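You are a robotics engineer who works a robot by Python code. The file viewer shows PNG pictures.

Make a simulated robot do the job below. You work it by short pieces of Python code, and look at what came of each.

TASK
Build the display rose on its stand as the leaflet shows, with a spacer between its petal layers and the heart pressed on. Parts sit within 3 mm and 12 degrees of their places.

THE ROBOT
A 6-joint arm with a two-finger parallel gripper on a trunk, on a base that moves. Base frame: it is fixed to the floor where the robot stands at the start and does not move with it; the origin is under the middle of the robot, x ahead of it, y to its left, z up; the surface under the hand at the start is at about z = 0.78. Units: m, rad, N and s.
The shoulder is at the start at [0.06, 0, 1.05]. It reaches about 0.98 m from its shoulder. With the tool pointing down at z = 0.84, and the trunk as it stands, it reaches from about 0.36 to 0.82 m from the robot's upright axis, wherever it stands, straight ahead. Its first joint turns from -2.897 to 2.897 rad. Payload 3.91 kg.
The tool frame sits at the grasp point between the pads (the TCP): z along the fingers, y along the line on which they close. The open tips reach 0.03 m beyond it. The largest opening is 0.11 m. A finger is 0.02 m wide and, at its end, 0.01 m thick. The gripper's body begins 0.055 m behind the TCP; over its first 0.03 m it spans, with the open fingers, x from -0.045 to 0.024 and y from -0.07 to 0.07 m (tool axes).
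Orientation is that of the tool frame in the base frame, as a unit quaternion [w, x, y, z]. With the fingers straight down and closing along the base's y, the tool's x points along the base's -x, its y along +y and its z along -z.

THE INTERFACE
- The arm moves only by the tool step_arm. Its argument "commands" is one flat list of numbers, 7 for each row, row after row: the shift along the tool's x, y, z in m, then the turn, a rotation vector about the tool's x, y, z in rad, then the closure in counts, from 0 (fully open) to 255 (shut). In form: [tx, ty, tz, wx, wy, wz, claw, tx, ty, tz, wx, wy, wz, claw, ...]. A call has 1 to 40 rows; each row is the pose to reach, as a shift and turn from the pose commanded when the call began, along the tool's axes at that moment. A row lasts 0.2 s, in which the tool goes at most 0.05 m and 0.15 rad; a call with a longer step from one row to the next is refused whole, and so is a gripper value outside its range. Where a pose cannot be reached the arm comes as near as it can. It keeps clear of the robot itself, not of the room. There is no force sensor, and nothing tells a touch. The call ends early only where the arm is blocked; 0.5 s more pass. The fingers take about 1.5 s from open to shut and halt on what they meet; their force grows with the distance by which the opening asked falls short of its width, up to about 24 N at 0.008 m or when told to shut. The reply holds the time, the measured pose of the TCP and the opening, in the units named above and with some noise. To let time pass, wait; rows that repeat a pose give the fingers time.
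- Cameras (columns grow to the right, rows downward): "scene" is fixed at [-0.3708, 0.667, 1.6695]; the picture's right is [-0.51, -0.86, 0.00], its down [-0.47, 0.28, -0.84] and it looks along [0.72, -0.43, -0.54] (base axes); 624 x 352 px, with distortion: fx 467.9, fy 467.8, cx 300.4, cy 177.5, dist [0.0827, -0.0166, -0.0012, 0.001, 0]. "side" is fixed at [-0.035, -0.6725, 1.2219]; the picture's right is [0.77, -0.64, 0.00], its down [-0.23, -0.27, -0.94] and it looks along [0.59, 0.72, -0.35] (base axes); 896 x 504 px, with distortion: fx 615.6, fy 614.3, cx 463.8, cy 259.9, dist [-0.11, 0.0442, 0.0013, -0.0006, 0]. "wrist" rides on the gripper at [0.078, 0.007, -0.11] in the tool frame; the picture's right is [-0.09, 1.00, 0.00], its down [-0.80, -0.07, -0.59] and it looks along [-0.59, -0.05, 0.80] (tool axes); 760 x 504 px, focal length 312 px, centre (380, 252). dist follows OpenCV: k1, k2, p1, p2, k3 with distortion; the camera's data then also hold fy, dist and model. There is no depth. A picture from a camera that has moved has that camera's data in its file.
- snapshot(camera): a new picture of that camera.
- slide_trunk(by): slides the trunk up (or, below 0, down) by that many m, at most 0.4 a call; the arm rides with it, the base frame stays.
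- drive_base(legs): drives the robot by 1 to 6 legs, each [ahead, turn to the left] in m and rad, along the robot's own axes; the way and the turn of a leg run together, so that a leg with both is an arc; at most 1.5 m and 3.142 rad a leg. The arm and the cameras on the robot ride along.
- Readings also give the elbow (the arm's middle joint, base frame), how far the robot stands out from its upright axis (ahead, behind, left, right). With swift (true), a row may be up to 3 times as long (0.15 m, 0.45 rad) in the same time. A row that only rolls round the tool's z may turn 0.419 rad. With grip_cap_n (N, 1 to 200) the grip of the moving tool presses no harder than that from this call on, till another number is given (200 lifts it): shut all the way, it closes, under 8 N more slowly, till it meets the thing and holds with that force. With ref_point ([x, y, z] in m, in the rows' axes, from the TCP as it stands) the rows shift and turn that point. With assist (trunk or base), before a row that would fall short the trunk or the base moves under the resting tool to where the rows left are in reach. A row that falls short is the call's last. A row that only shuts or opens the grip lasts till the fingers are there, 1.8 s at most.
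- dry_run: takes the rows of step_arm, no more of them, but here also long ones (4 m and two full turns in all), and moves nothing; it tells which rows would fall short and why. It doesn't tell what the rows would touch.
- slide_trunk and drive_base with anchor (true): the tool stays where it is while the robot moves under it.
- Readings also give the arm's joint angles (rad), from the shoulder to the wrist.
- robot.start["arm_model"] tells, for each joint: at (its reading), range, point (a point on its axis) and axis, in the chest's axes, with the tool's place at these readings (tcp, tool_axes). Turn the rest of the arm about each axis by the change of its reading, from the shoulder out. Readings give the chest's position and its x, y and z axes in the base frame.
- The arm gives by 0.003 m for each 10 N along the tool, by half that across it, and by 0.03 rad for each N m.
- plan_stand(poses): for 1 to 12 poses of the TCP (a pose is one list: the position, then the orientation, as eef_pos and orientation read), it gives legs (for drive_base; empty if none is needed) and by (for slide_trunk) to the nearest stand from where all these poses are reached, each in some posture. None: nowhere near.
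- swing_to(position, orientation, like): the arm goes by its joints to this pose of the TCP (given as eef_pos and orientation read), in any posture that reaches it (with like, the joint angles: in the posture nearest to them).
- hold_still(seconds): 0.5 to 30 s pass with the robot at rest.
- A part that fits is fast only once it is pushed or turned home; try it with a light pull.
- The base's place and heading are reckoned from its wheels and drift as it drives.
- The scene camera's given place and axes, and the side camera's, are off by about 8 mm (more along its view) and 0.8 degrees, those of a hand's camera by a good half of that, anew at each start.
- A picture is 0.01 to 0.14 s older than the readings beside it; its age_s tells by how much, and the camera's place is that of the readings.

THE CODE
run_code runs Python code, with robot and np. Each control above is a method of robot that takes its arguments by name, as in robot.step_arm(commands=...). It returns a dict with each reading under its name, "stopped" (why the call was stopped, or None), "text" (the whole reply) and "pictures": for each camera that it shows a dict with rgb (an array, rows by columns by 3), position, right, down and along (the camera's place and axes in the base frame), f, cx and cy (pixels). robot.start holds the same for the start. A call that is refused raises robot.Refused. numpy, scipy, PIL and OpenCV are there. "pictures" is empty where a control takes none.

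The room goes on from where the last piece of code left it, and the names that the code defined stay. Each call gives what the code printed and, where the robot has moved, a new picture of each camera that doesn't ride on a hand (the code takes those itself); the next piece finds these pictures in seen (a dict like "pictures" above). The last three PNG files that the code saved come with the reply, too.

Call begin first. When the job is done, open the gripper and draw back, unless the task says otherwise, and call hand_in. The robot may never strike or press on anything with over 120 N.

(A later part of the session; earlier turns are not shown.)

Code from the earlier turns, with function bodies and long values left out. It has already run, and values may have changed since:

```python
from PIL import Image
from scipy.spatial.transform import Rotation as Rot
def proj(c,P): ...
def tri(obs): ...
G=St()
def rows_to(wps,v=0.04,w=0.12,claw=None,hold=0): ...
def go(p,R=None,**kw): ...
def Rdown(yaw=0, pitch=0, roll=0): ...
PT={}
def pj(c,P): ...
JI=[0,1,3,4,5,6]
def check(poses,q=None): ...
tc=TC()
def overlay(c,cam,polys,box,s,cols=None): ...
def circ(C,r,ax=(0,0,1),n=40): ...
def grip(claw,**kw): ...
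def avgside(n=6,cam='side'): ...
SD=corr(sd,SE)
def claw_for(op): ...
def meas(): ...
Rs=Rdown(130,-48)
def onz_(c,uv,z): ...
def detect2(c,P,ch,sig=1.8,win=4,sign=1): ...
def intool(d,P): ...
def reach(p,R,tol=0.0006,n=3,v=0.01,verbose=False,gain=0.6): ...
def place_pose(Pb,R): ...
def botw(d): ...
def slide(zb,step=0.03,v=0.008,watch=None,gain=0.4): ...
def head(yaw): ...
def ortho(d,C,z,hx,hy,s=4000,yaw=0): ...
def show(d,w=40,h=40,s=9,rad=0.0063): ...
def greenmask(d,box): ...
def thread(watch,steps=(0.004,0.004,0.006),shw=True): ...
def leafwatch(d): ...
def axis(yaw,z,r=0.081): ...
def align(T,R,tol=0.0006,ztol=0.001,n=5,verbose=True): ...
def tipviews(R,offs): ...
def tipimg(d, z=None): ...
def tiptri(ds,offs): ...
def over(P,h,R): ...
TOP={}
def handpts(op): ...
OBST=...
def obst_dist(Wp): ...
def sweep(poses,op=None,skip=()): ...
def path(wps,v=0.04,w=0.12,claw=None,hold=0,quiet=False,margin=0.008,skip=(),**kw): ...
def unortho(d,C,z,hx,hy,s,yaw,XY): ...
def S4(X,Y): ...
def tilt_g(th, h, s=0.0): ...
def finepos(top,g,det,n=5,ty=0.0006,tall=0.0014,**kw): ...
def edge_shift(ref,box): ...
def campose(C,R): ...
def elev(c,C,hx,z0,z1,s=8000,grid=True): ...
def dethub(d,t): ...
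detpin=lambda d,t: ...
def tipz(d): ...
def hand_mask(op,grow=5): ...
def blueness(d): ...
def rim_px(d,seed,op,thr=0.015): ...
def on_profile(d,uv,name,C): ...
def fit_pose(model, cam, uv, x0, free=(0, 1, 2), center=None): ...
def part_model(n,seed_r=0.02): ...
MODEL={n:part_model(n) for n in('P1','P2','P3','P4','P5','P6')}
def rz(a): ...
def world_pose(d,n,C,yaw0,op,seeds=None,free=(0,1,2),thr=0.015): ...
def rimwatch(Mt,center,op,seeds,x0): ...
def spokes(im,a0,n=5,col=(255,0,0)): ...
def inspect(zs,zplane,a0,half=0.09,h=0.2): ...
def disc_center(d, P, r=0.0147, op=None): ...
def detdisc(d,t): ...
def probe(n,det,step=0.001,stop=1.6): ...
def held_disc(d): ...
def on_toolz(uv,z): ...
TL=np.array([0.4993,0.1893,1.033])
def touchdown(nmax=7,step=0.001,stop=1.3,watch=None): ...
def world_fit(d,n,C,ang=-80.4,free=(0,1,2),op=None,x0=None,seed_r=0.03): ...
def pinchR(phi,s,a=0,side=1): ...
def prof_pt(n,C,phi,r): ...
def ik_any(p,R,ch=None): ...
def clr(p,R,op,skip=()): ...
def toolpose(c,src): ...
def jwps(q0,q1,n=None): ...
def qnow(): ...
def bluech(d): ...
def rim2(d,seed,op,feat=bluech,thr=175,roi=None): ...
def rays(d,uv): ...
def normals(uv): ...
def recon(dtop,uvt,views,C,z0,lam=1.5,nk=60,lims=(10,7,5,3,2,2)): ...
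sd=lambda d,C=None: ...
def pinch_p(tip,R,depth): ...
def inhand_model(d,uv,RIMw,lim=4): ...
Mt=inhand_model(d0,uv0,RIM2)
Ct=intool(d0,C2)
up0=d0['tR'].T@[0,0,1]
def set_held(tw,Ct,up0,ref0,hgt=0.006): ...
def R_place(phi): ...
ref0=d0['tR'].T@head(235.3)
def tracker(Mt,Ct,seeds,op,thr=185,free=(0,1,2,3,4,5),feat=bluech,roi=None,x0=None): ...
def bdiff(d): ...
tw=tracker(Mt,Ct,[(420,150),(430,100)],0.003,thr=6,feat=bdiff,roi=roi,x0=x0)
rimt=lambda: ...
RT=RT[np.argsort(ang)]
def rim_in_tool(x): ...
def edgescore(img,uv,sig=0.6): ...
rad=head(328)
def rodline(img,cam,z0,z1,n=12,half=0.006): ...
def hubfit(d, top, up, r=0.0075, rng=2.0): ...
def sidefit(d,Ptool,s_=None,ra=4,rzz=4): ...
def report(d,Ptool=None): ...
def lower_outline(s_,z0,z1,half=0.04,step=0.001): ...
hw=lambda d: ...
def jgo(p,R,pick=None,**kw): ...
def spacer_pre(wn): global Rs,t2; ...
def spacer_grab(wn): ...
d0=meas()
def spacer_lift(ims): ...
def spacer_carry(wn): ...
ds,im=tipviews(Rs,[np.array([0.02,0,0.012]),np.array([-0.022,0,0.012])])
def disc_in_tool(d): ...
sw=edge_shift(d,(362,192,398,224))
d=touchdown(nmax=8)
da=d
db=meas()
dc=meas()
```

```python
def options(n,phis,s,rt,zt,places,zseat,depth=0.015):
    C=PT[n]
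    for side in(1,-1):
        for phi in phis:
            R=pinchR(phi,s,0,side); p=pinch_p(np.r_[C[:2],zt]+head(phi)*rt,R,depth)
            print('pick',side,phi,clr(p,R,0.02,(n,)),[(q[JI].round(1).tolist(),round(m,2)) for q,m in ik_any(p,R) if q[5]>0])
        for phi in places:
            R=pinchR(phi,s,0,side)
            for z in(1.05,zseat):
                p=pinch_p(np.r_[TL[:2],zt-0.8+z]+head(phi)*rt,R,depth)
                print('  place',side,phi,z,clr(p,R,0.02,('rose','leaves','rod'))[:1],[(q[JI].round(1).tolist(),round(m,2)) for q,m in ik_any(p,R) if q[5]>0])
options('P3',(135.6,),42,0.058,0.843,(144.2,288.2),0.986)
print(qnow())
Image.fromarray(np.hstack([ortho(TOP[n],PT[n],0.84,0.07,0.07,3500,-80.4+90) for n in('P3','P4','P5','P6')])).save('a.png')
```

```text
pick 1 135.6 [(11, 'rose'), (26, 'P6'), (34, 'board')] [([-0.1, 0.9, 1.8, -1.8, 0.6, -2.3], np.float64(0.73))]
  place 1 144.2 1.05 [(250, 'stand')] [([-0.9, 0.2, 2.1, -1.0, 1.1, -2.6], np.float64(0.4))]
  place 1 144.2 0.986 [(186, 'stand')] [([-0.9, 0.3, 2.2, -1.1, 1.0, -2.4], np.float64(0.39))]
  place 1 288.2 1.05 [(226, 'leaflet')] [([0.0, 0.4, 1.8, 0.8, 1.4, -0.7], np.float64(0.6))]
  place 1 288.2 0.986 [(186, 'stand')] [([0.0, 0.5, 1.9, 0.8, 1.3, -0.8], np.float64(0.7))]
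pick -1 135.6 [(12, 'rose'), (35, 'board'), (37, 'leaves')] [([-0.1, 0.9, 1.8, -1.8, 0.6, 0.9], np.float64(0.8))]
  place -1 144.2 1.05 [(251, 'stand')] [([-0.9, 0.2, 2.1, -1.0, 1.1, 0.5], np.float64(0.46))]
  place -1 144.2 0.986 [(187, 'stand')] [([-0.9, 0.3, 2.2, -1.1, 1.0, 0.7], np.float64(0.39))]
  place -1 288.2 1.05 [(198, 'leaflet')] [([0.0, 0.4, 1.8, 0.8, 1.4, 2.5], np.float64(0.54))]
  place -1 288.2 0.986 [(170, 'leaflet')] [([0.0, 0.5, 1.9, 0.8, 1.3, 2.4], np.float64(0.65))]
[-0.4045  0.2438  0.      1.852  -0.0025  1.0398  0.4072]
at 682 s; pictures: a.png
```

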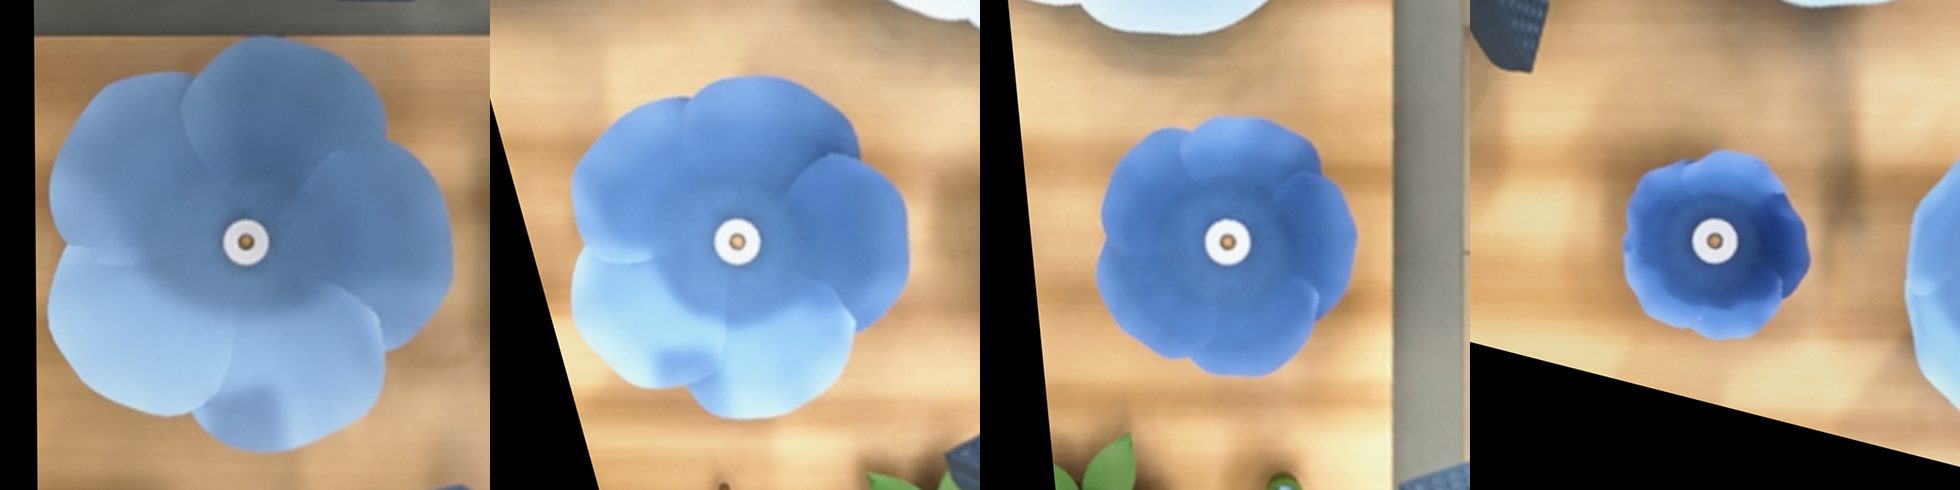

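```python
def options(n,phis,s,rt,zt,places,zseat,As=(0,),sides=(1,),depth=0.015):
    C=PT[n]
    for side in sides:
      for a in As:
        for phi in phis:
            R=pinchR(phi,s,a,side); p=pinch_p(np.r_[C[:2],zt]+head(phi)*rt,R,depth)
            print('pick',side,a,phi,clr(p,R,0.02,(n,)),[(q[JI].round(2).tolist(),round(float(m),2)) for q,m in ik_any(p,R) if q[5]>0])
        for phi in places:
            R=pinchR(phi,s,a,side)
            for z in(1.05,zseat):
                p=pinch_p(np.r_[TL[:2],zt-0.8+z]+head(phi)*rt,R,depth)
                print('  place',phi,z,clr(p,R,0.02,('rose','leaves','rod','stand'))[:1],[(q[JI].round(1).tolist(),round(float(m),2)) for q,m in ik_any(p,R) if q[5]>0])
options('P3',(279.6,),42,0.058,0.843,(),0.986,As=(-8,-12,-20))
options('P3',(279.6,),42,0.058,0.843,(0.2,144.2,216.2),0.986,As=(-15,))
```

```text
pick 1 -8 279.6 [(33, 'board'), (38, 'P5'), (56, 'P4')] []
pick 1 -12 279.6 [(32, 'board'), (33, 'P5'), (47, 'P4')] []
pick 1 -20 279.6 [(30, 'P5'), (31, 'P4'), (32, 'board')] [([0.49, 1.36, 0.66, 0.88, 1.43, -0.77], 0.57)]
pick 1 -15 279.6 [(30, 'P5'), (32, 'board'), (41, 'P4')] [([0.48, 1.48, 0.4, 0.82, 1.59, -0.65], 0.37)]
  place 0.2 1.05 [(110, 'wall')] [([-0.2, 0.8, 1.1, 0.4, 2.0, -1.2], 0.02)]
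  place 0.2 0.986 [(72, 'leaflet')] [([-0.2, 0.8, 1.2, 0.4, 1.9, -1.3], 0.13)]
  place 144.2 1.05 [(282, 'board')] [([-0.9, 0.3, 1.9, -0.9, 1.3, -2.7], 0.31)]
  place 144.2 0.986 [(218, 'board')] [([-0.9, 0.4, 2.0, -0.9, 1.2, -2.6], 0.44)]
  place 216.2 1.05 [(282, 'board')] [([-0.4, -0.2, 2.5, -2.0, 0.1, -2.9], 0.04)]
  place 216.2 0.986 [(218, 'board')] []
at 682 s; pictures: none, as the robot has not moved
```

```python
def pinch_views(n,phi,s,a,rt,zt,side=1,back=0.035,ups=(0.08,0.04,0.0),op=0.02,offs=None):
    C=PT[n]; R=pinchR(phi,s,a,side); p=pinch_p(np.r_[C[:2],zt]+head(phi)*rt,R,0.015)-R[:,2]*back
    G.skip=set(); G.held=np.zeros((0,3)); V=[]
    offs=[np.array([0,0,u]) for u in ups] if offs is None else offs
    jgo(p+offs[0],R,claw=claw_for(op),grip_cap_n=200); V.append(meas())
    for o in offs[1:]:
        go(p+o,R,v=0.015,hold=1,quiet=True,margin=0.005); V.append(meas())
    return V,R
path([(G.p+[0,0,0.01],G.R),(np.array([0.62,-0.05,1.07]),Rdown(-30,0))],v=0.04,quiet=True)
V3,R3=pinch_views('P3',279.6,42,-20,0.058,0.843)
C3=PT['P3'].copy()
Image.fromarray(np.hstack([overlay(d,d,[C3+MODEL['P3']@rz(-80.4).T,C3],(250,10,480,290),2.8) for d in V3])).save('a.png')
```

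```text
at [ 0.7599 -0.2217  0.9559] err mm [ 3.3  0.5 -5.4] rot [ 0.001  0.008 -0.   ] open 0.0196 t 686.7
at 689 s; pictures: scene, side, a.png
```

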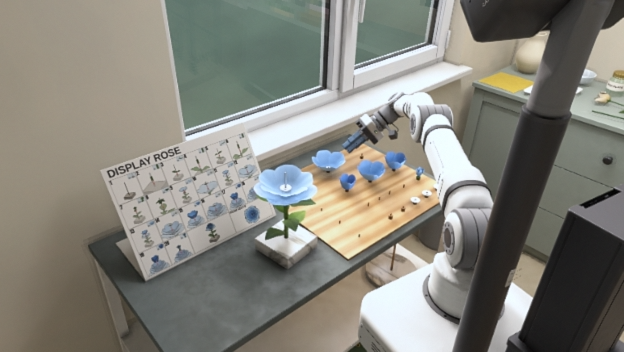

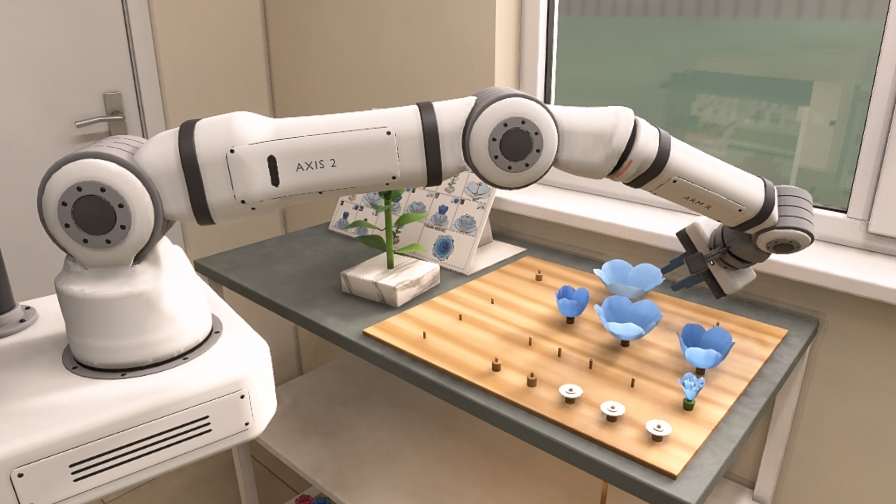

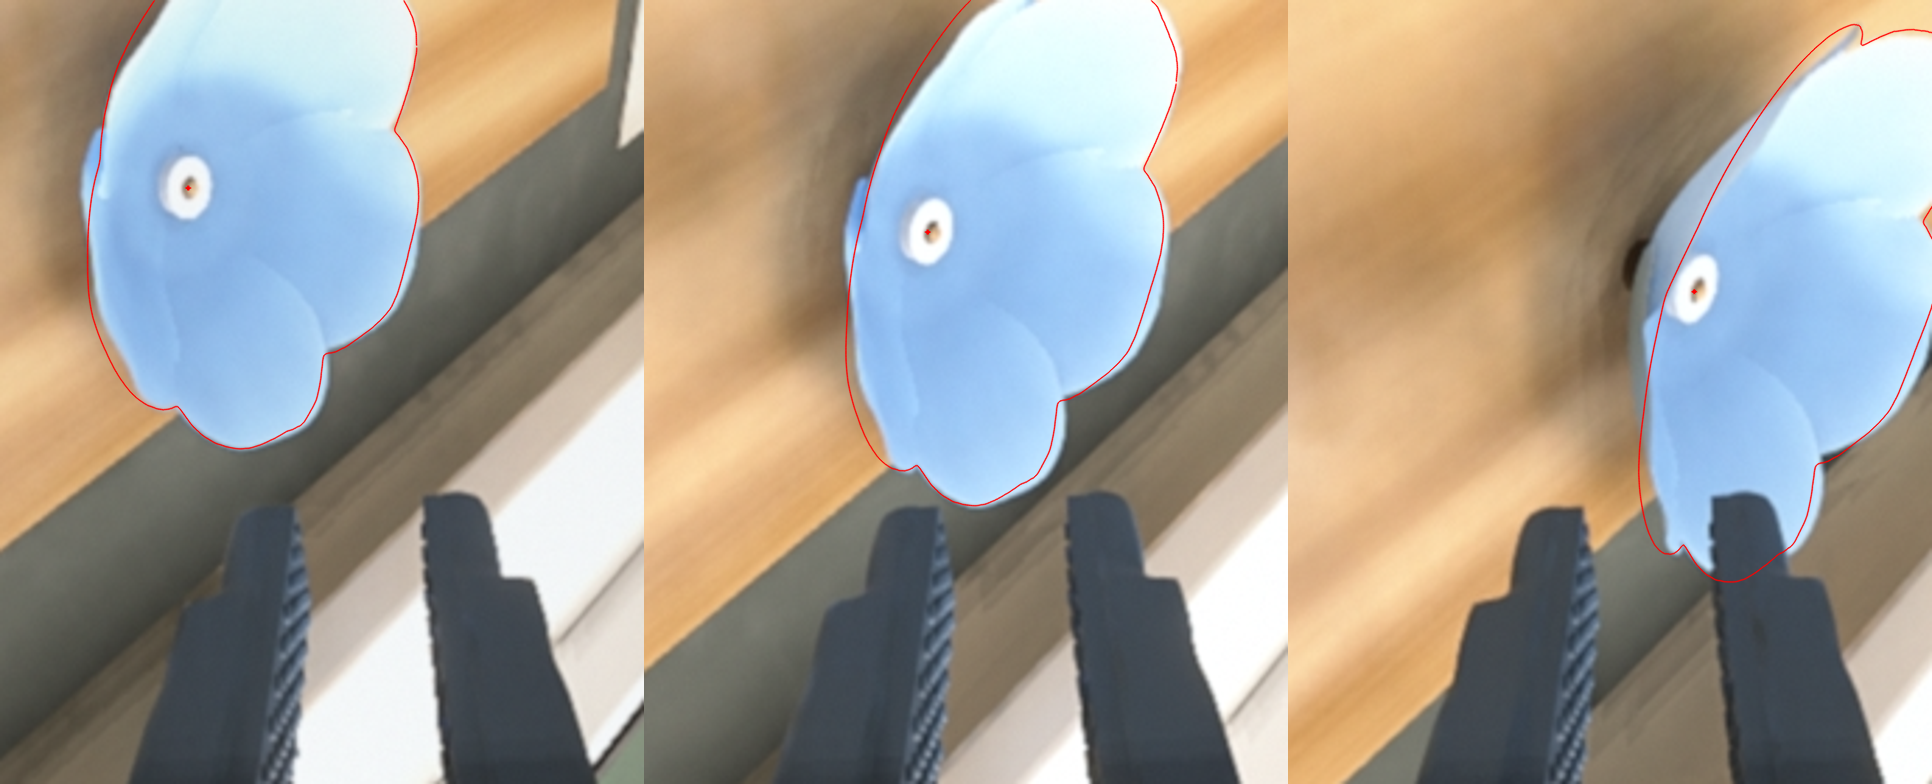

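```python
def build(n,V,C,thr_top=None,thr=175,op=0.02,dz=0.002,feat=bluech):
    dt=TOP[n]; sdf=lambda d:[pj(d,C+head(a)*0.012+[0,0,0.0]) for a in range(0,360,60)]
    uvt=rim2(dt,sdf(dt),0.11,thr=0,feat=bdiff) if thr_top is None else rim2(dt,sdf(dt),0.11,thr=thr_top)
    VW=[(d,rim2(d,sdf(d),op,thr=thr,feat=feat)) for d in V]
    z0=on_profile(dt,uvt,n,C)[:,2]+dz
    RIM,rms=recon(dt,uvt,VW,C,z0); print('rms',rms,len(RIM))
    rel=RIM-C; r_=np.hypot(rel[:,0],rel[:,1]); th=np.degrees(np.arctan2(rel[:,1],rel[:,0]))%360
    o=np.argsort(th); RIM,r_,th=RIM[o],r_[o],th[o]
    print(' | '.join('%d %.1f %.1f'%(a,r_[np.abs(th-a)<2].mean()*1000,(RIM[np.abs(th-a)<2,2].mean()-0.8)*1000) for a in range(0,360,8) if (np.abs(th-a)<2).any()))
    return RIM
print(onz_(TOP['P3'],detpin(TOP['P3'],C3),0.806),tri([(d,detect2(d,C3,2,sig=1.6,win=3)) for d in V3]))
RIM3=build('P3',V3[:2],C3,thr_top=135)
Image.fromarray(np.hstack([overlay(d,d,list(RIM3[::5]),(260,0,500,260),2.7) for d in V3])).save('a.png')
```

```text
[ 0.7618 -0.1246  0.806 ] (array([ 0.7609, -0.1251,  0.8074]), array([0.0003, 0.0004, 0.0004]))
rms 0.7086758668591825 868
0 58.9 44.2 | 8 58.3 44.0 | 16 55.2 41.8 | 24 51.7 37.1 | 32 54.8 35.5 | 40 56.6 39.9 | 48 58.5 43.3 | 56 58.7 44.8 | 64 58.1 45.0 | 72 58.2 43.8 | 80 58.1 42.4 | 88 56.6 41.0 | 96 53.9 37.5 | 104 53.9 36.6 | 112 56.9 39.5 | 120 59.5 41.8 | 128 59.6 43.9 | 136 58.9 44.7 | 144 58.5 43.8 | 152 56.9 42.0 | 160 55.4 40.0 | 168 53.2 36.7 | 176 54.0 37.4 | 184 56.9 41.4 | 192 58.0 44.0 | 200 58.6 44.0 | 208 58.6 43.2 | 216 58.8 43.8 | 224 63.4 47.6 | 232 63.5 44.1 | 240 89.9 45.6 | 248 65.3 44.0 | 256 56.9 39.1 | 264 58.4 42.2 | 272 59.1 44.2 | 280 58.1 45.2 | 288 57.6 44.4 | 296 57.3 42.7 | 304 56.3 40.4 | 312 54.0 36.8 | 320 54.3 36.5 | 328 57.5 40.0 | 336 59.1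 41.7 | 344 59.6 42.5 | 352 59.1 43.2
at 689 s; pictures: a.png
```

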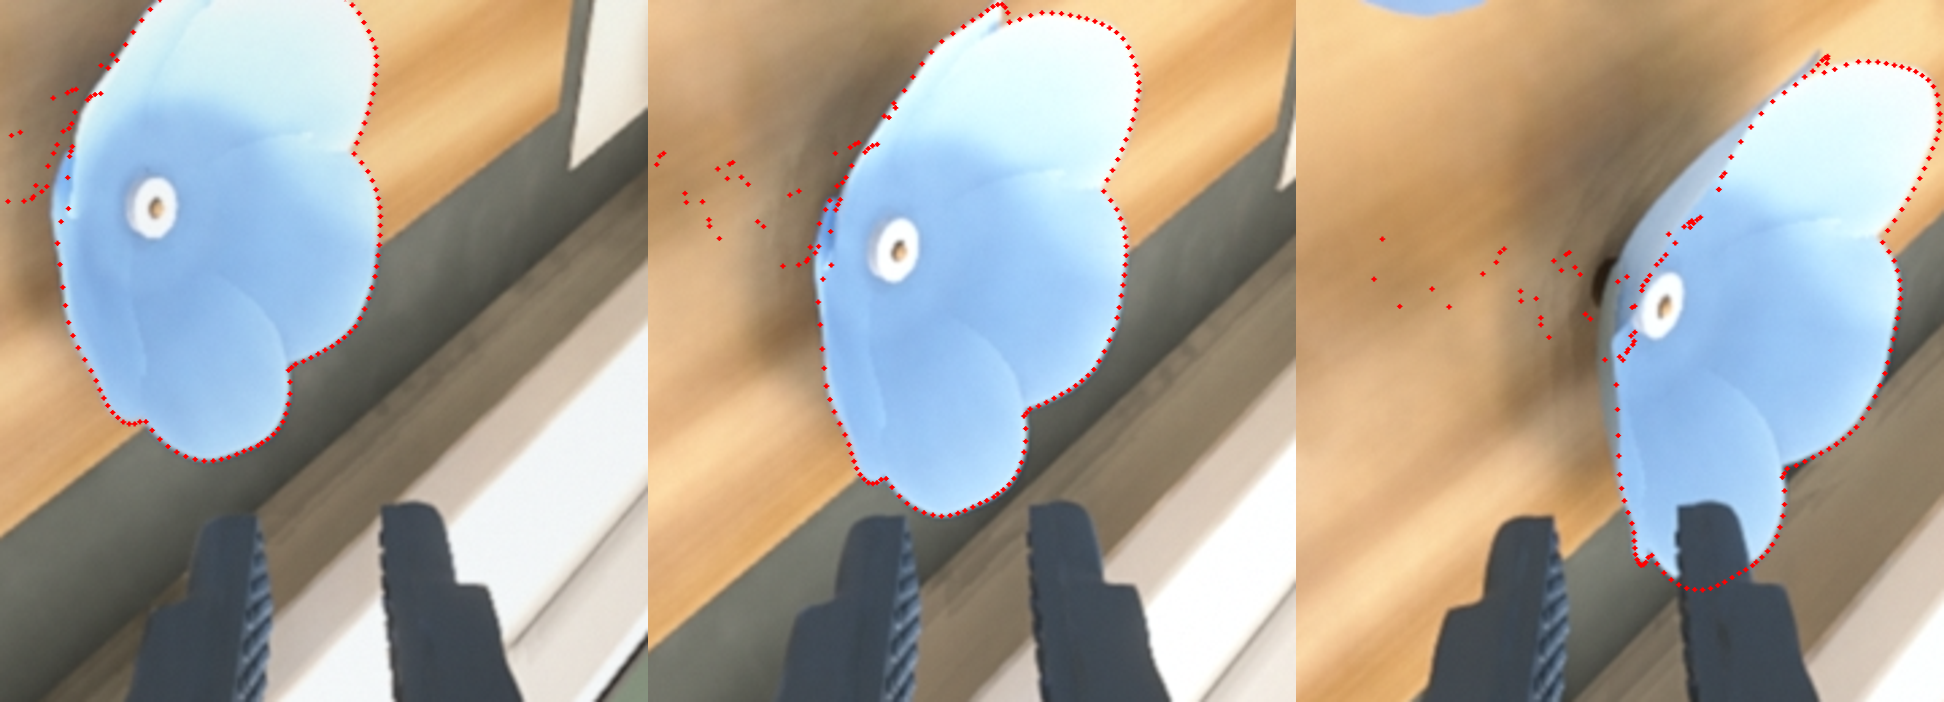

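```python
def thdeg(P,C): return np.degrees(np.arctan2(*(P-C)[:,1::-1].T))%360
def patch_sector(RIM,C,a0,a1,shift=72):
    th=thdeg(RIM,C); keep=~((th>a0)&(th<a1)); ext=(RIM[keep]-C)@rz(shift).T+C; te=thdeg(ext,C)
    out=np.vstack([RIM[keep],ext[(te>a0)&(te<a1)]]); return out[np.argsort(thdeg(out,C))]
RIM3=patch_sector(RIM3,C3,214,256)
G.skip={'P3'}
tipP=np.r_[C3[:2],0.8448]+head(279.6)*0.0585
Rp=pinchR(279.6,46,-22,1); print([(q[JI].round(2),m) for q,m in ik_any(pinch_p(tipP,Rp,0.015),Rp) if q[5]>0])
d=meas(); off=G.p-d['tp']; print(off)
go(pinch_p(tipP,Rp,-0.006)+off,Rp,v=0.005,w=0.04,hold=1,quiet=True)
d=reach(pinch_p(tipP,Rp,-0.006),Rp,n=2,verbose=True); da=d
go(G.p+Rp[:,2]*0.02,v=0.004,hold=1,quiet=True)
d=reach(pinch_p(tipP,Rp,0.014),Rp,n=1,verbose=True)
print(G.last['joint angles'],G.last['chest position'],intool(d,tipP))
Image.fromarray(np.hstack([overlay(x,x,list(RIM3[::8])+[tipP],(300,0,540,280),4) for x in (da,d)])).save('a.png')
```

```text
[(array([ 0.48,  1.28,  0.8 ,  0.87,  1.32, -0.84]), np.float64(0.6880200317441894))]
[-0.0011 -0.0033  0.0035]
  res [-0.1  1.  -1.1] [ 3. -5. -3.]
  res [-0.2  0.9 -1.2] [ 3. -5. -2.]
  res [ 0.5  0.5 -0.7] [ 3. -6. -2.]
  res [-0.2 -0.1  0.6] [ 3. -6. -3.]
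  res [0.1 0.5 0.2] [-5. -3.  6.]
[0.48, 1.283, 0.0, 0.799, 0.873, 1.321, -0.829] [0.0007, 0.0009, 1.0635] [-0.0001  0.001   0.0192]
at 693 s; pictures: scene, side, a.png
```

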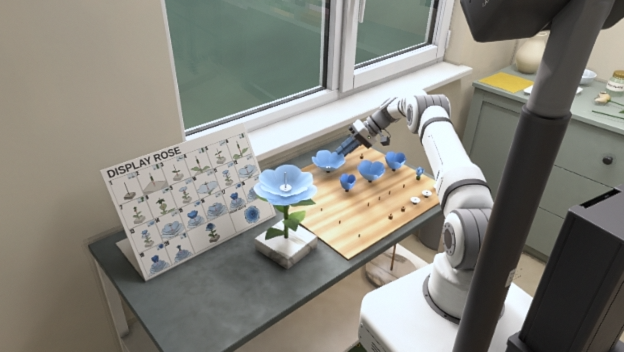

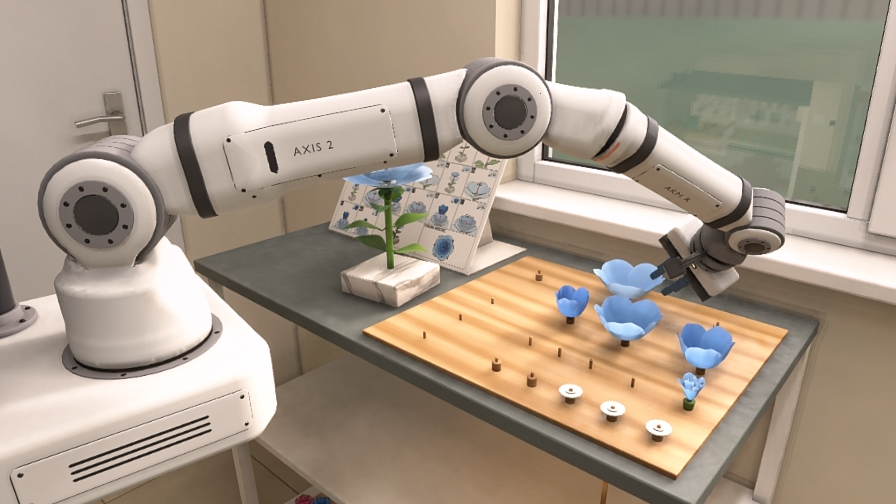

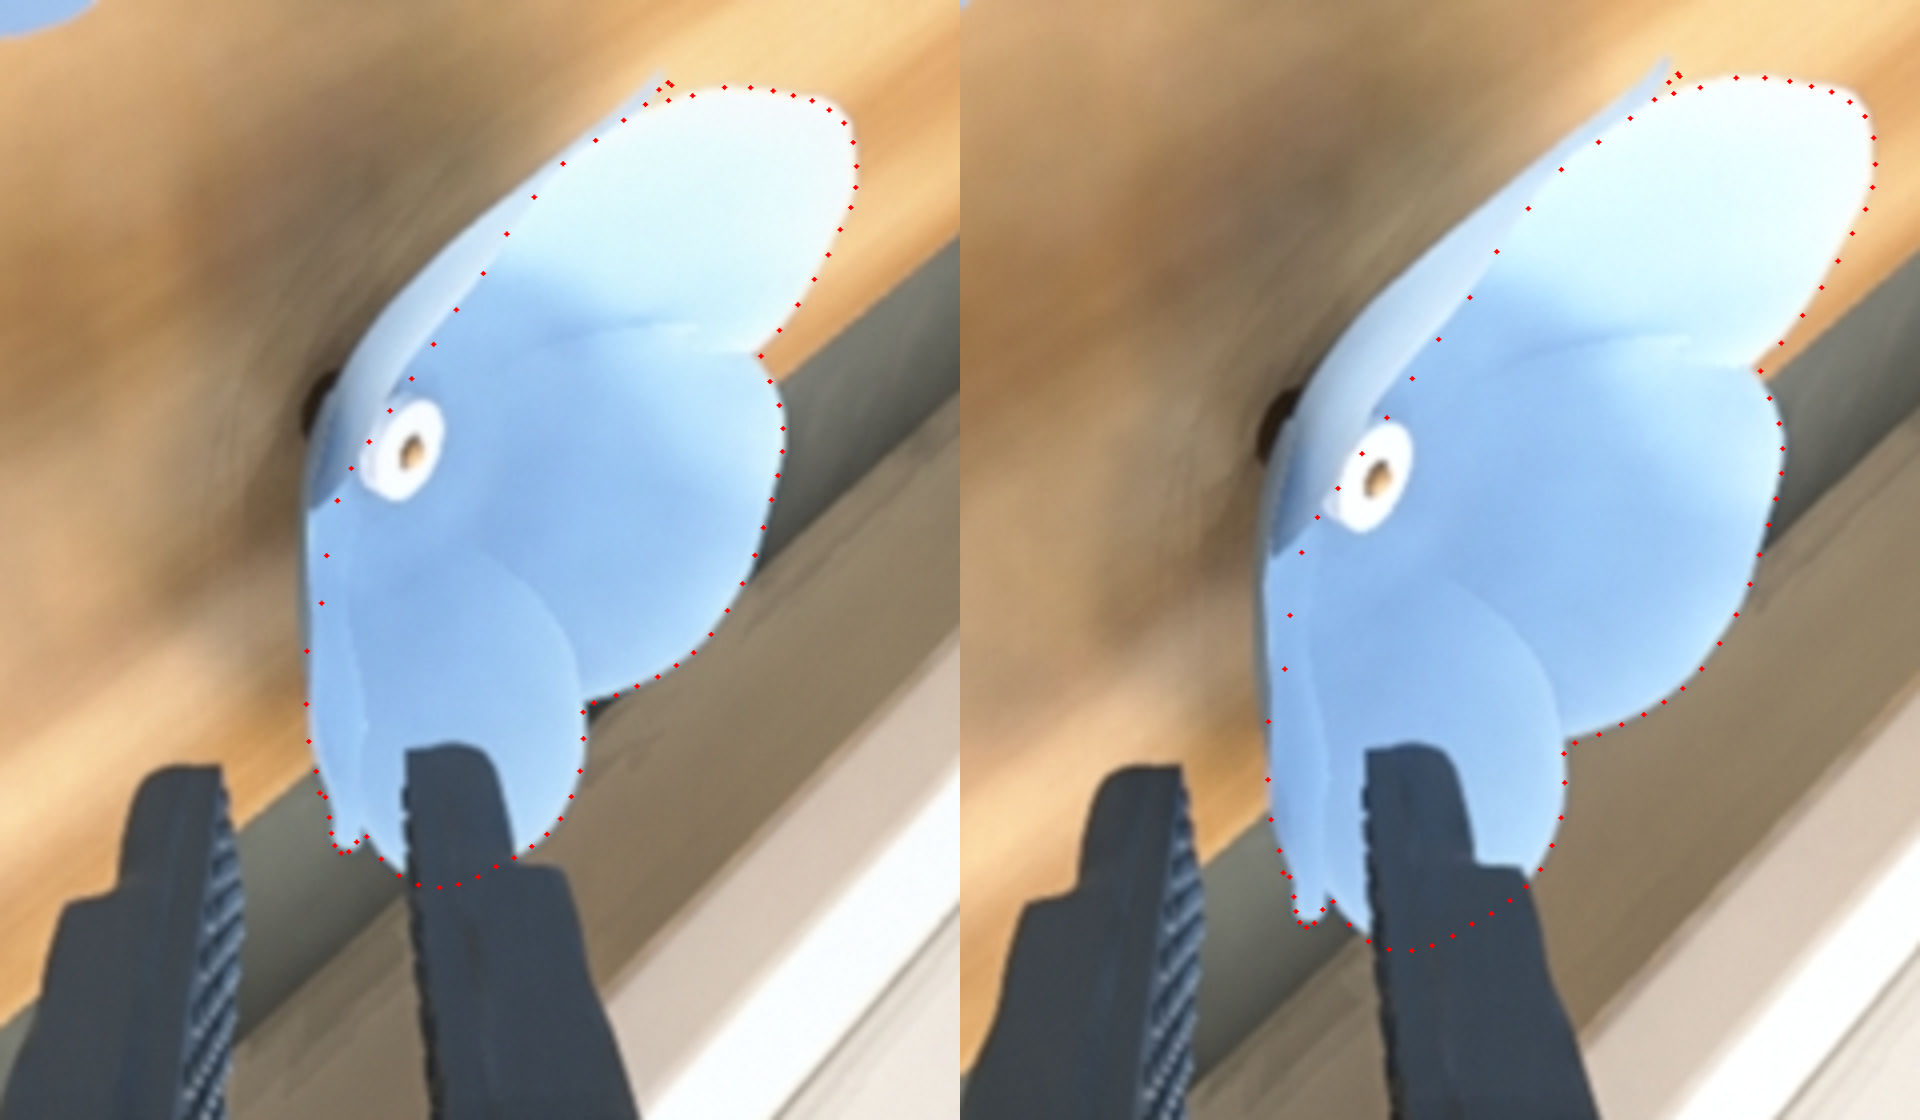

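```python
def pinch_close(d,RIM,C,seeds,phi,thr=190,feat=bluech,force=18,op=0.02):
    global d0,Mt,Ct,up0,ref0,tw,RT
    d0=d; uv0=rim2(d0,seeds,op,thr=thr,feat=feat); Mt=inhand_model(d0,uv0,RIM,lim=2.5); print(len(uv0),len(Mt))
    Ct=intool(d0,C); up0=d0['tR'].T@[0,0,1]; ref0=d0['tR'].T@head(phi); RT=(RIM-d0['tp'])@d0['tR']
    tw=tracker(Mt,Ct,seeds,op,thr=thr,feat=feat); print(Ct,tw(d0))
    print(grip(claw_for(0.009))); d=meas(); tw.st['op']=0.009; print(tw(d))
    print(grip(255,grip_cap_n=7)); robot.hold_still(seconds=0.5); d1=meas(); tw.st['op']=0.003; print(tw(d1))
    return d1
def showtrack(ds,box=(300,0,540,280),s=3.5):
    x=tw.st['x']; M=(Mt-Ct)@Rot.from_rotvec(x[:3]).as_matrix().T+Ct+x[3:]
    Image.fromarray(np.hstack([overlay(d,tc,list(M[::8])+[Ct+x[3:]],box,s) for d in ds])).save('a.png')
d1=pinch_close(d,RIM3,C3,[(440,130),(470,60),(420,170)],279.6)
print(grip(255,grip_cap_n=18)); d=meas(); print(tw(d)); showtrack([d1,d])
```

```text
486 324
[0.0259 0.0157 0.0827] ([0.0, 0.0, 0.0], [0.0, 0.0, 0.0], 0.0, 324)
0.0093
([-0.0, -0.1, 0.0], [-0.7, -0.1, -0.2], 0.19, 283)
0.0036
([-2.6, 0.3, 2.1], [-0.7, 2.9, -1.3], 0.15, 262)
0.0033
([-2.9, 0.3, 2.4], [-0.8, 3.3, -1.6], 0.15, 262)
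at 696 s; pictures: scene, side, a.png
```

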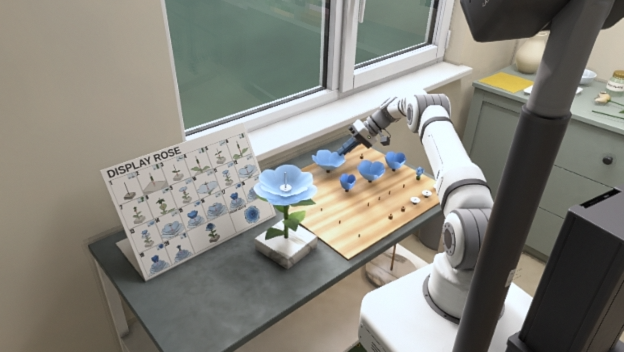

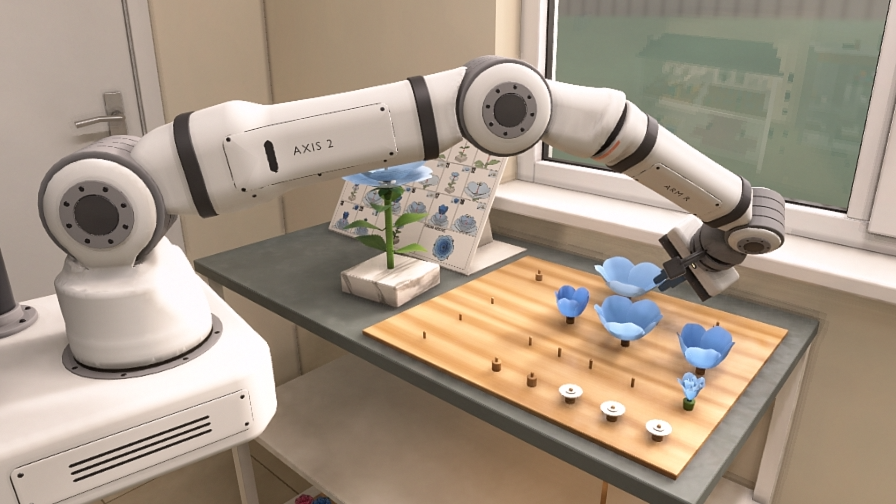

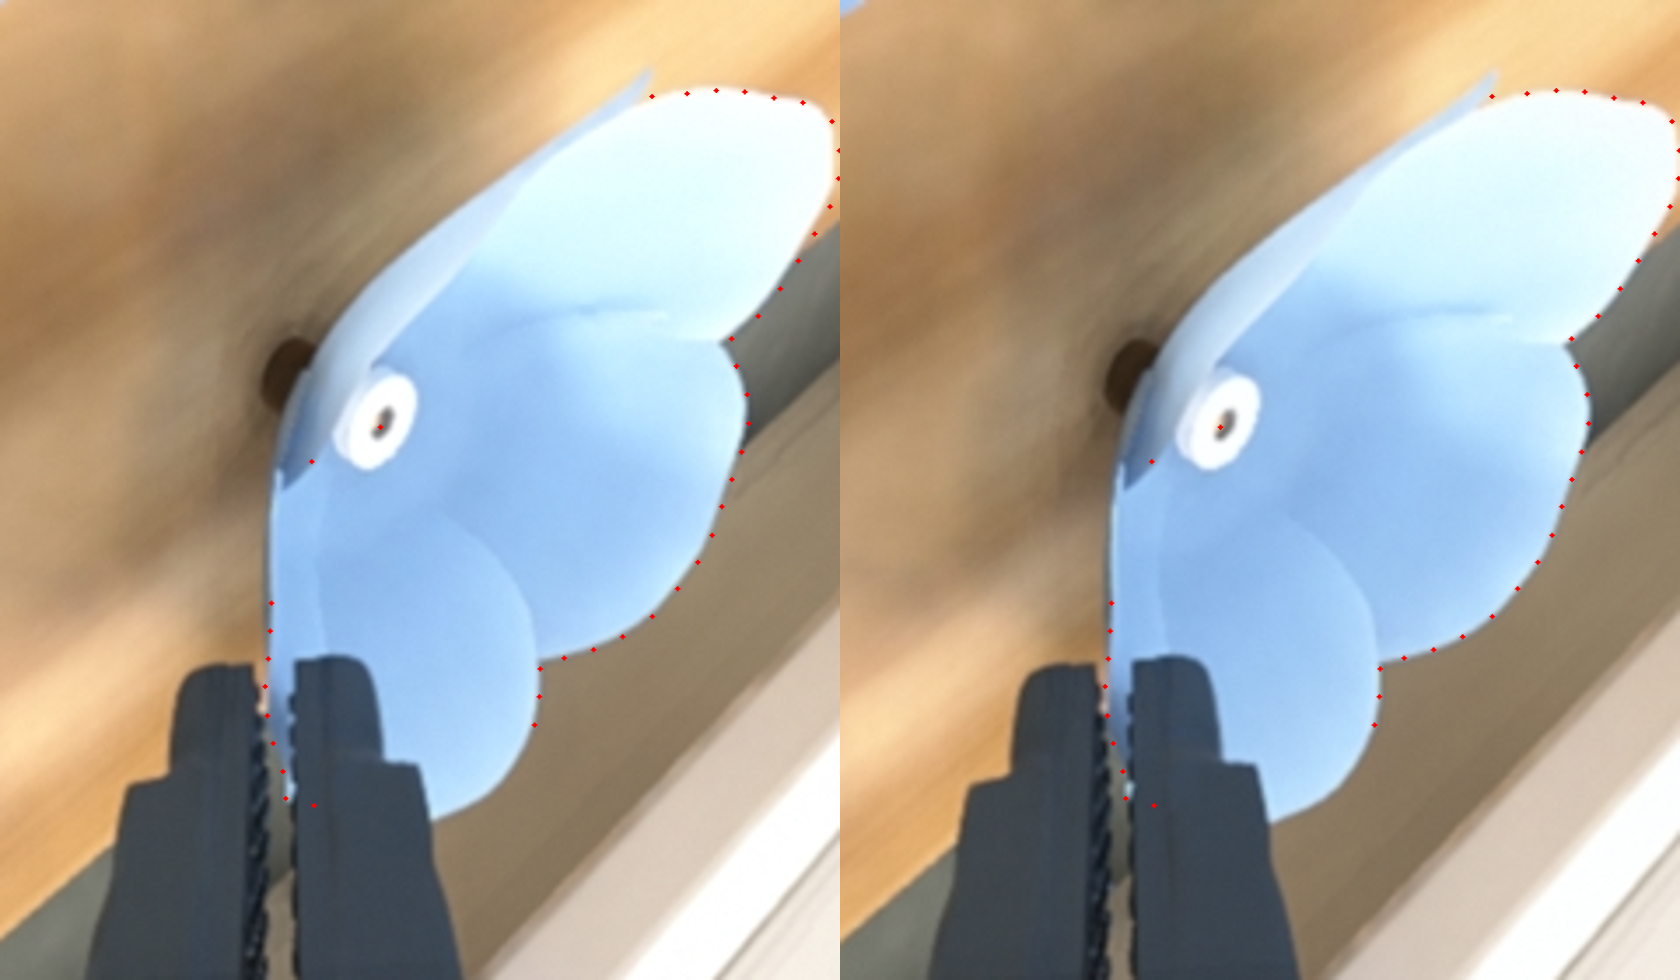

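```python
for dz in(0.004,0.008,0.04):
    go(G.p+[0,0,dz],v=0.002 if dz<0.01 else 0.008,hold=1,quiet=True); d=meas(); print(G.last['opening'],tw(d))
robot.hold_still(seconds=2); d=meas(); print(tw(d))
set_held(tw,Ct,up0,ref0,hgt=0.0065); tnew,b,_=hubfit(d,G.top,G.up); print(b)
del OBST['P3']; G.skip=set()
def held_pts(r,h):
    Q=R_place(0); return np.array([G.top+(r*f*head(a)+[0,0,h*f*f])@Q for a in range(0,360,20) for f in(0.6,1)]+[G.bot])
G.held=held_pts(0.06,0.04)
for phi in(144.2,0.2):
    R=R_place(phi)
    for z in(1.055,0.986):
        p=place_pose(np.r_[TL[:2],z],R)
        print(phi,z,clr(p,R,0.014),[(q[JI].round(2).tolist(),round(m,2)) for q,m in ik_any(p,R) if q[5]>0])
print(qnow()); showtrack([d],(320,0,560,280))
```

```text
0.0032 ([-5.8, 0.5, 3.6], [-1.1, 6.4, -2.8], 0.18, 261)
0.0026 ([-6.0, 0.5, 3.8], [-1.1, 6.8, -2.8], 0.26, 245)
0.0026 ([-6.1, 0.5, 4.0], [-1.0, 6.9, -3.1], 0.35, 168)
([-6.4, 0.6, 4.1], [-1.0, 7.2, -3.0], 0.3, 168)
[55.6878 -0.7     0.8     0.0075]
144.2 1.055 [(66, 'rose'), (72, 'rod'), (112, 'leaves')] [([-0.82, 0.33, 1.8, -0.65, 1.45, -2.92], np.float64(0.08))]
144.2 0.986 [(-3, 'rose'), (33, 'rod'), (43, 'leaves')] [([-0.82, 0.42, 1.87, -0.67, 1.32, -2.82], np.float64(0.19))]
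0.2 1.055 [(66, 'rose'), (71, 'rod'), (112, 'leaves')] [([-0.16, 0.65, 1.29, 0.5, 1.77, -1.34], np.float64(0.24))]
0.2 0.986 [(-3, 'rose'), (32, 'rod'), (43, 'leaves')] [([-0.16, 0.71, 1.37, 0.49, 1.64, -1.41], np.float64(0.37))]
[ 0.4852  1.1904  0.      0.8391  0.8668  1.3547 -0.8012]
at 702 s; pictures: scene, side, a.png
```

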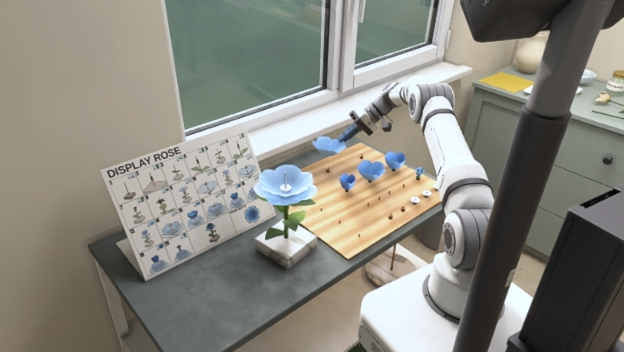

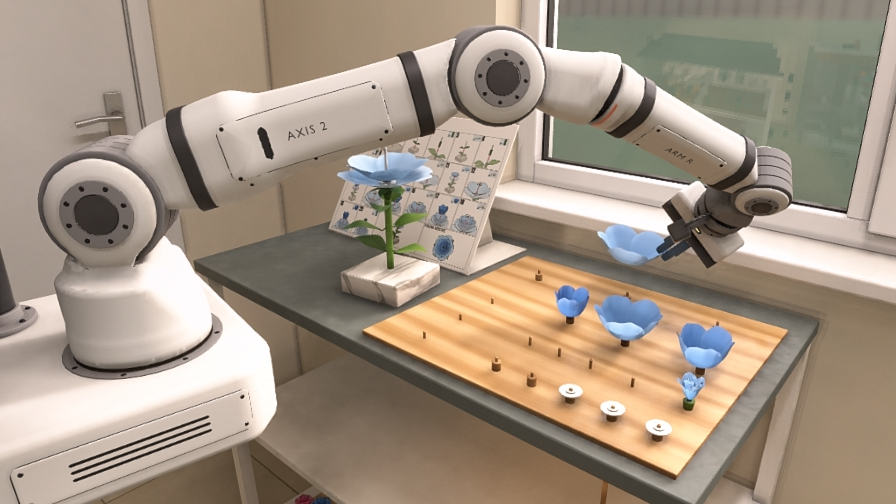

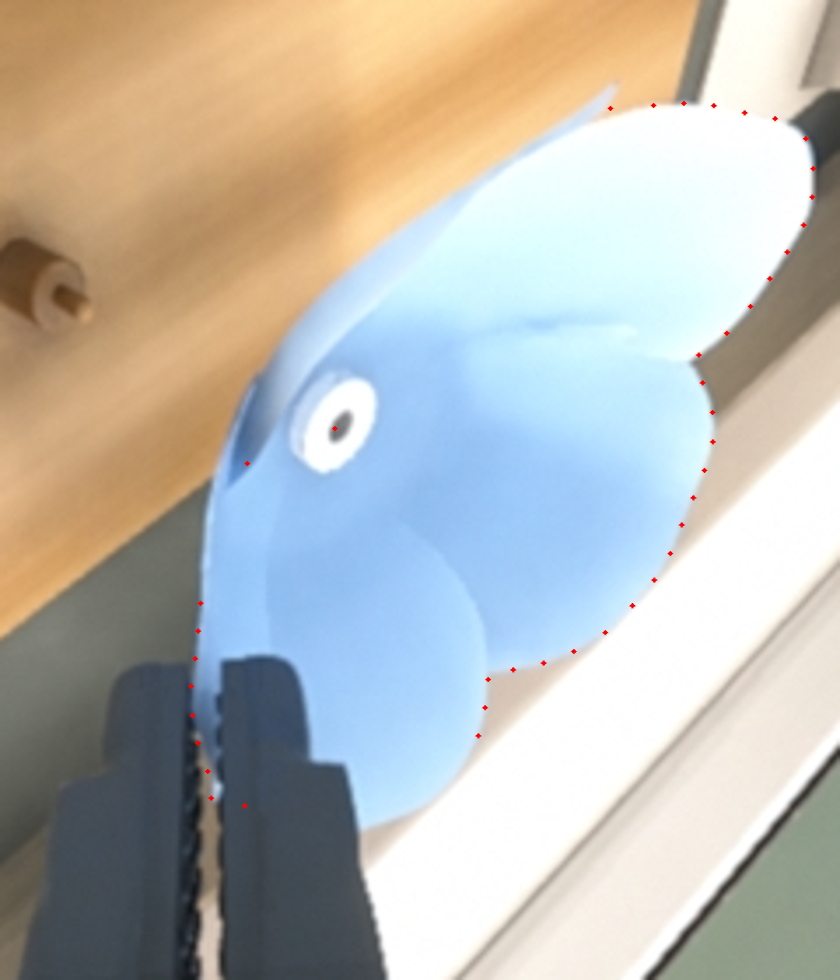

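```python
def carry(phi0,phi1,zend=0.02):
    b0=G.p+G.R@G.bot; b1=b0+[-0.01,0,0.06]; wps=[(place_pose(b1,R_place(phi0)),R_place(phi0))]
    for t in np.linspace(0,1,7)[1:]:
        R=R_place(phi0+(phi1-phi0)*t**1.5); b=(1-t)*b1+t*np.r_[TL[:2],1.05]; b[2]=min(TL[2]+max(zend,0.022),b1[2]+t*0.3)
        wps.append((place_pose(b,R),R))
    poses,_=rows_to(wps,0.025,0.07); bad,Q=check(poses); print(bad,Q[-1].round(2),sweep(poses))
    path(wps,v=0.025,w=0.07,hold=2); G.held=np.zeros((0,3)); return R
R3=carry(279.6,360.2)
d=align(TL+[0,0,0.016],R3,n=2)
def rod_wrist(d,z0,z1):
    us,pr,ax=rodline(d,d,z0,z1); return us,pr,ax
def both(d,s_,box=None,sc=8):
    u=pj(tc,G.bot).astype(int); v=proj(SD,TL).astype(int)
    Pw=d['tp']+rim_in_tool(tw.st['x'])@d['tR'].T
    a=overlay(d,tc,[intool(d,TL),G.bot,circ(G.top,0.0075,G.up),np.array([G.top,G.top-G.up*0.06])],(u[0]-75,u[1]-65,u[0]+35,u[1]+35),sc)
    b=overlay(s_,SD,[botw(d),TL]+list(Pw[::12]),(v[0]-50,v[1]-50,v[0]+50,v[1]+30),10*sc/8)
    Image.fromarray(np.hstack([a,b])).save('a.png')
print(hubfit(d,G.top,G.up)[1]); s_=avgside(6); print(sidefit(d,rim_in_tool(tw.st['x']),s_)[:2],botw(d)-TL); both(d,s_)
```

```text
None [-0.16  0.65  0.    1.29  0.5   1.77 -1.34] [(0.021, 'rod'), (0.042, 'rose'), (0.0674, 'P5')]
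at [0.5676 0.182  1.1142] err mm [ 2.2  2.8 -0.3] rot [-0.001  0.01   0.004] open 0.0026 t 708.2
  off [-1.8 -2.6 -5.9] [ 2. -9. -4.]
  off [-0.4  0.3  0.9] [ 3. -2. -0.]
[68.2377 -0.9     1.2     0.0075]
(np.float64(-1.8), np.float64(-2.8)) [ 0.0004 -0.0003  0.0151]
at 709 s; pictures: scene, side, a.png
```

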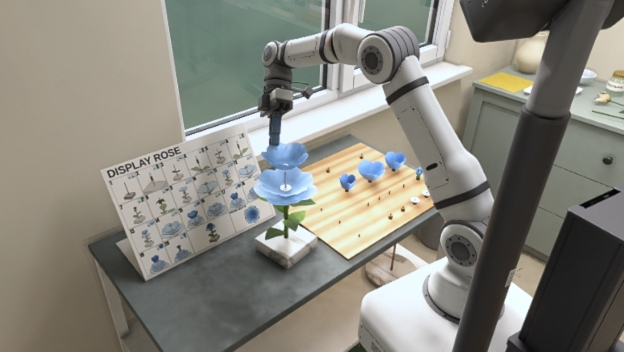

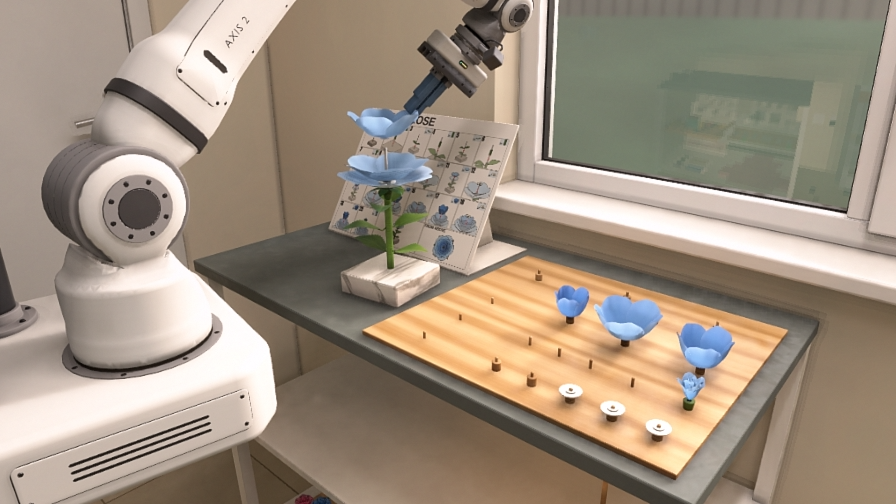

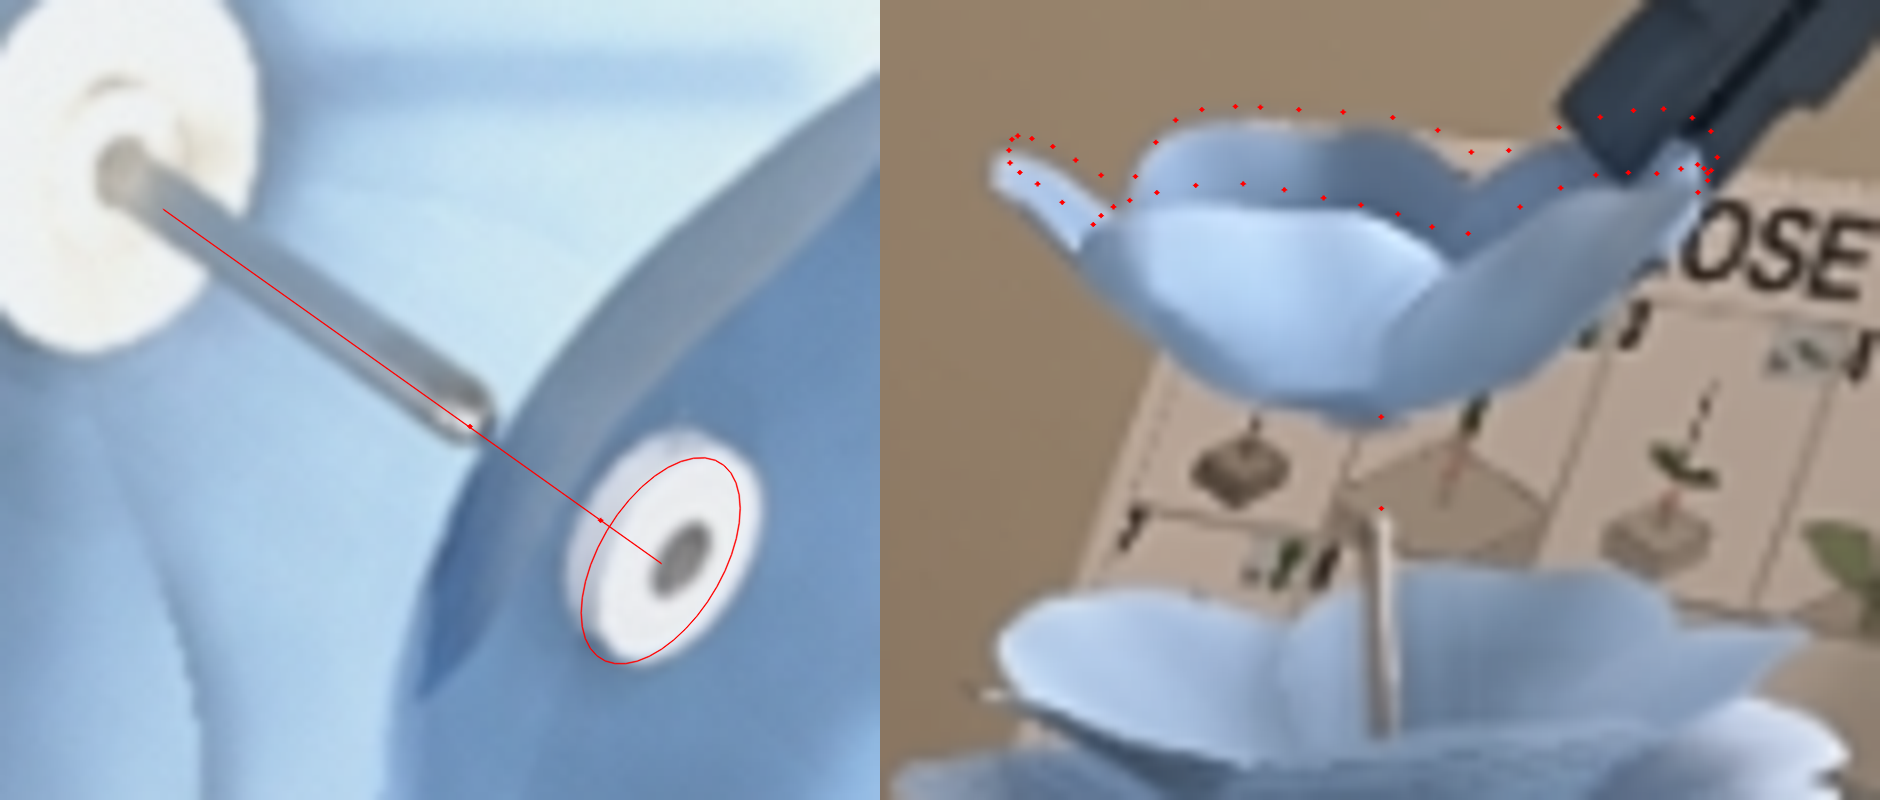

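```python
def rod_off(img,cam,z0,z1):
    us,pr,ax=rodline(img,cam,z0,z1,half=0.007); f=pr[:,2]-0.3*pr[:,0]
    bgl,bgr=f[:7].mean(),f[-7:].mean(); bg=np.interp(us,[us[3],us[-4]],[bgl,bgr]); w_=np.abs(bg-f); w_=np.clip(w_/(0.6*w_.max()),0,1); w_[w_<0.2]=0
    return (us*w_).sum()/w_.sum()*1000,ax,w_.sum()*(us[1]-us[0])*1000
def outline_axis(s_,zb,halves=(0.006,0.012,0.02,0.028)):
    us,zz=lower_outline(s_,zb-0.008,zb+0.045); out=[]
    for half in halves:
        t=np.linspace(0.001,half,20); cs=np.arange(-0.006,0.006,0.0001)
        e=[np.nanmean((np.interp(c+t,us,zz)-np.interp(c-t,us,zz))**2) for c in cs]; out.append(round(cs[np.nanargmin(e)]*1000,1))
    return out,round(float(np.nanmin(zz)),4)
rw_,axw,wd=rod_off(d,d,1.005,1.028); tn,b,e1=hubfit(d,G.top,G.up)
hw_=((d['tp']+d['tR']@tn)-TL)@axw*1000
print('wrist: rod',rw_,wd,'hub',hw_,axw)
rs_,_,wd=rod_off(s_,SD,1.003,1.02); print('side: rod',rs_,wd,'outline',outline_axis(s_,botw(d)[2]),botw(d))
```

```text
wrist: rod -0.5200190600723147 5.360683933735498 hub -0.7690501612036252 [0.7372 0.6757 0.    ]
side: rod -1.0894283537799996 5.601602431408436 outline ([np.float64(-2.3), np.float64(-2.2), np.float64(-2.1), np.float64(-2.0)], 1.0461) [0.4997 0.189  1.0481]
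at 709 s; pictures: none, as the robot has not moved
```

```python
def correct(d,side_off,wrist_off,axw,tn):
    dl=np.linalg.solve(np.array([rad[:2],axw[:2]]),[side_off,wrist_off])/1000; print('hub-rod',dl*1000)
    # hub top: on its sight ray, as near as can be to the measured place
    want=TL[:2]+dl; o=d['position']; v=d['tp']+d['tR']@tn-o; k=((want-o[:2])@v[:2])/(v[:2]@v[:2]); z=o[2]+k*v[2]
    G.top=intool(d,np.r_[want,z]); G.bot=G.top-G.up*0.007; print('top',G.top,'botz',botw(d)[2])
correct(d,-0.9,-0.25,axw,tn)
hw=lambda d: hubfit(d,G.top,G.up,rng=2.4)[1][1:3].tolist()
G.skip={'rod'}
d=align(TL+[0,0,0.003],R3,n=4,tol=0.0005)
d=thread(hw,steps=(0.003,0.003,0.003,0.004))
```

```text
hub-rod [-0.7685  0.4685]
top [0.0243 0.0241 0.0802] botz 1.0481678452708965
  off [  0.8  -0.4 -12.2] [ 3. -2. -0.]
  off [ 0.   0.5 -0.5] [ 2. -2.  0.]
[-0.5, 0.0]
[-0.2 -0.1  0.8] [-0.5, 0.0] 0.0026
[-0.5 -0.6 -1.4] [-0.5, 0.0] 0.0026
[-0.2 -0.3 -4.7] [-0.7, 0.6] 0.0026
[-0.3 -0.  -9.3] [-0.7, 0.6] 0.0026
at 713 s; pictures: scene, side, a.png
```

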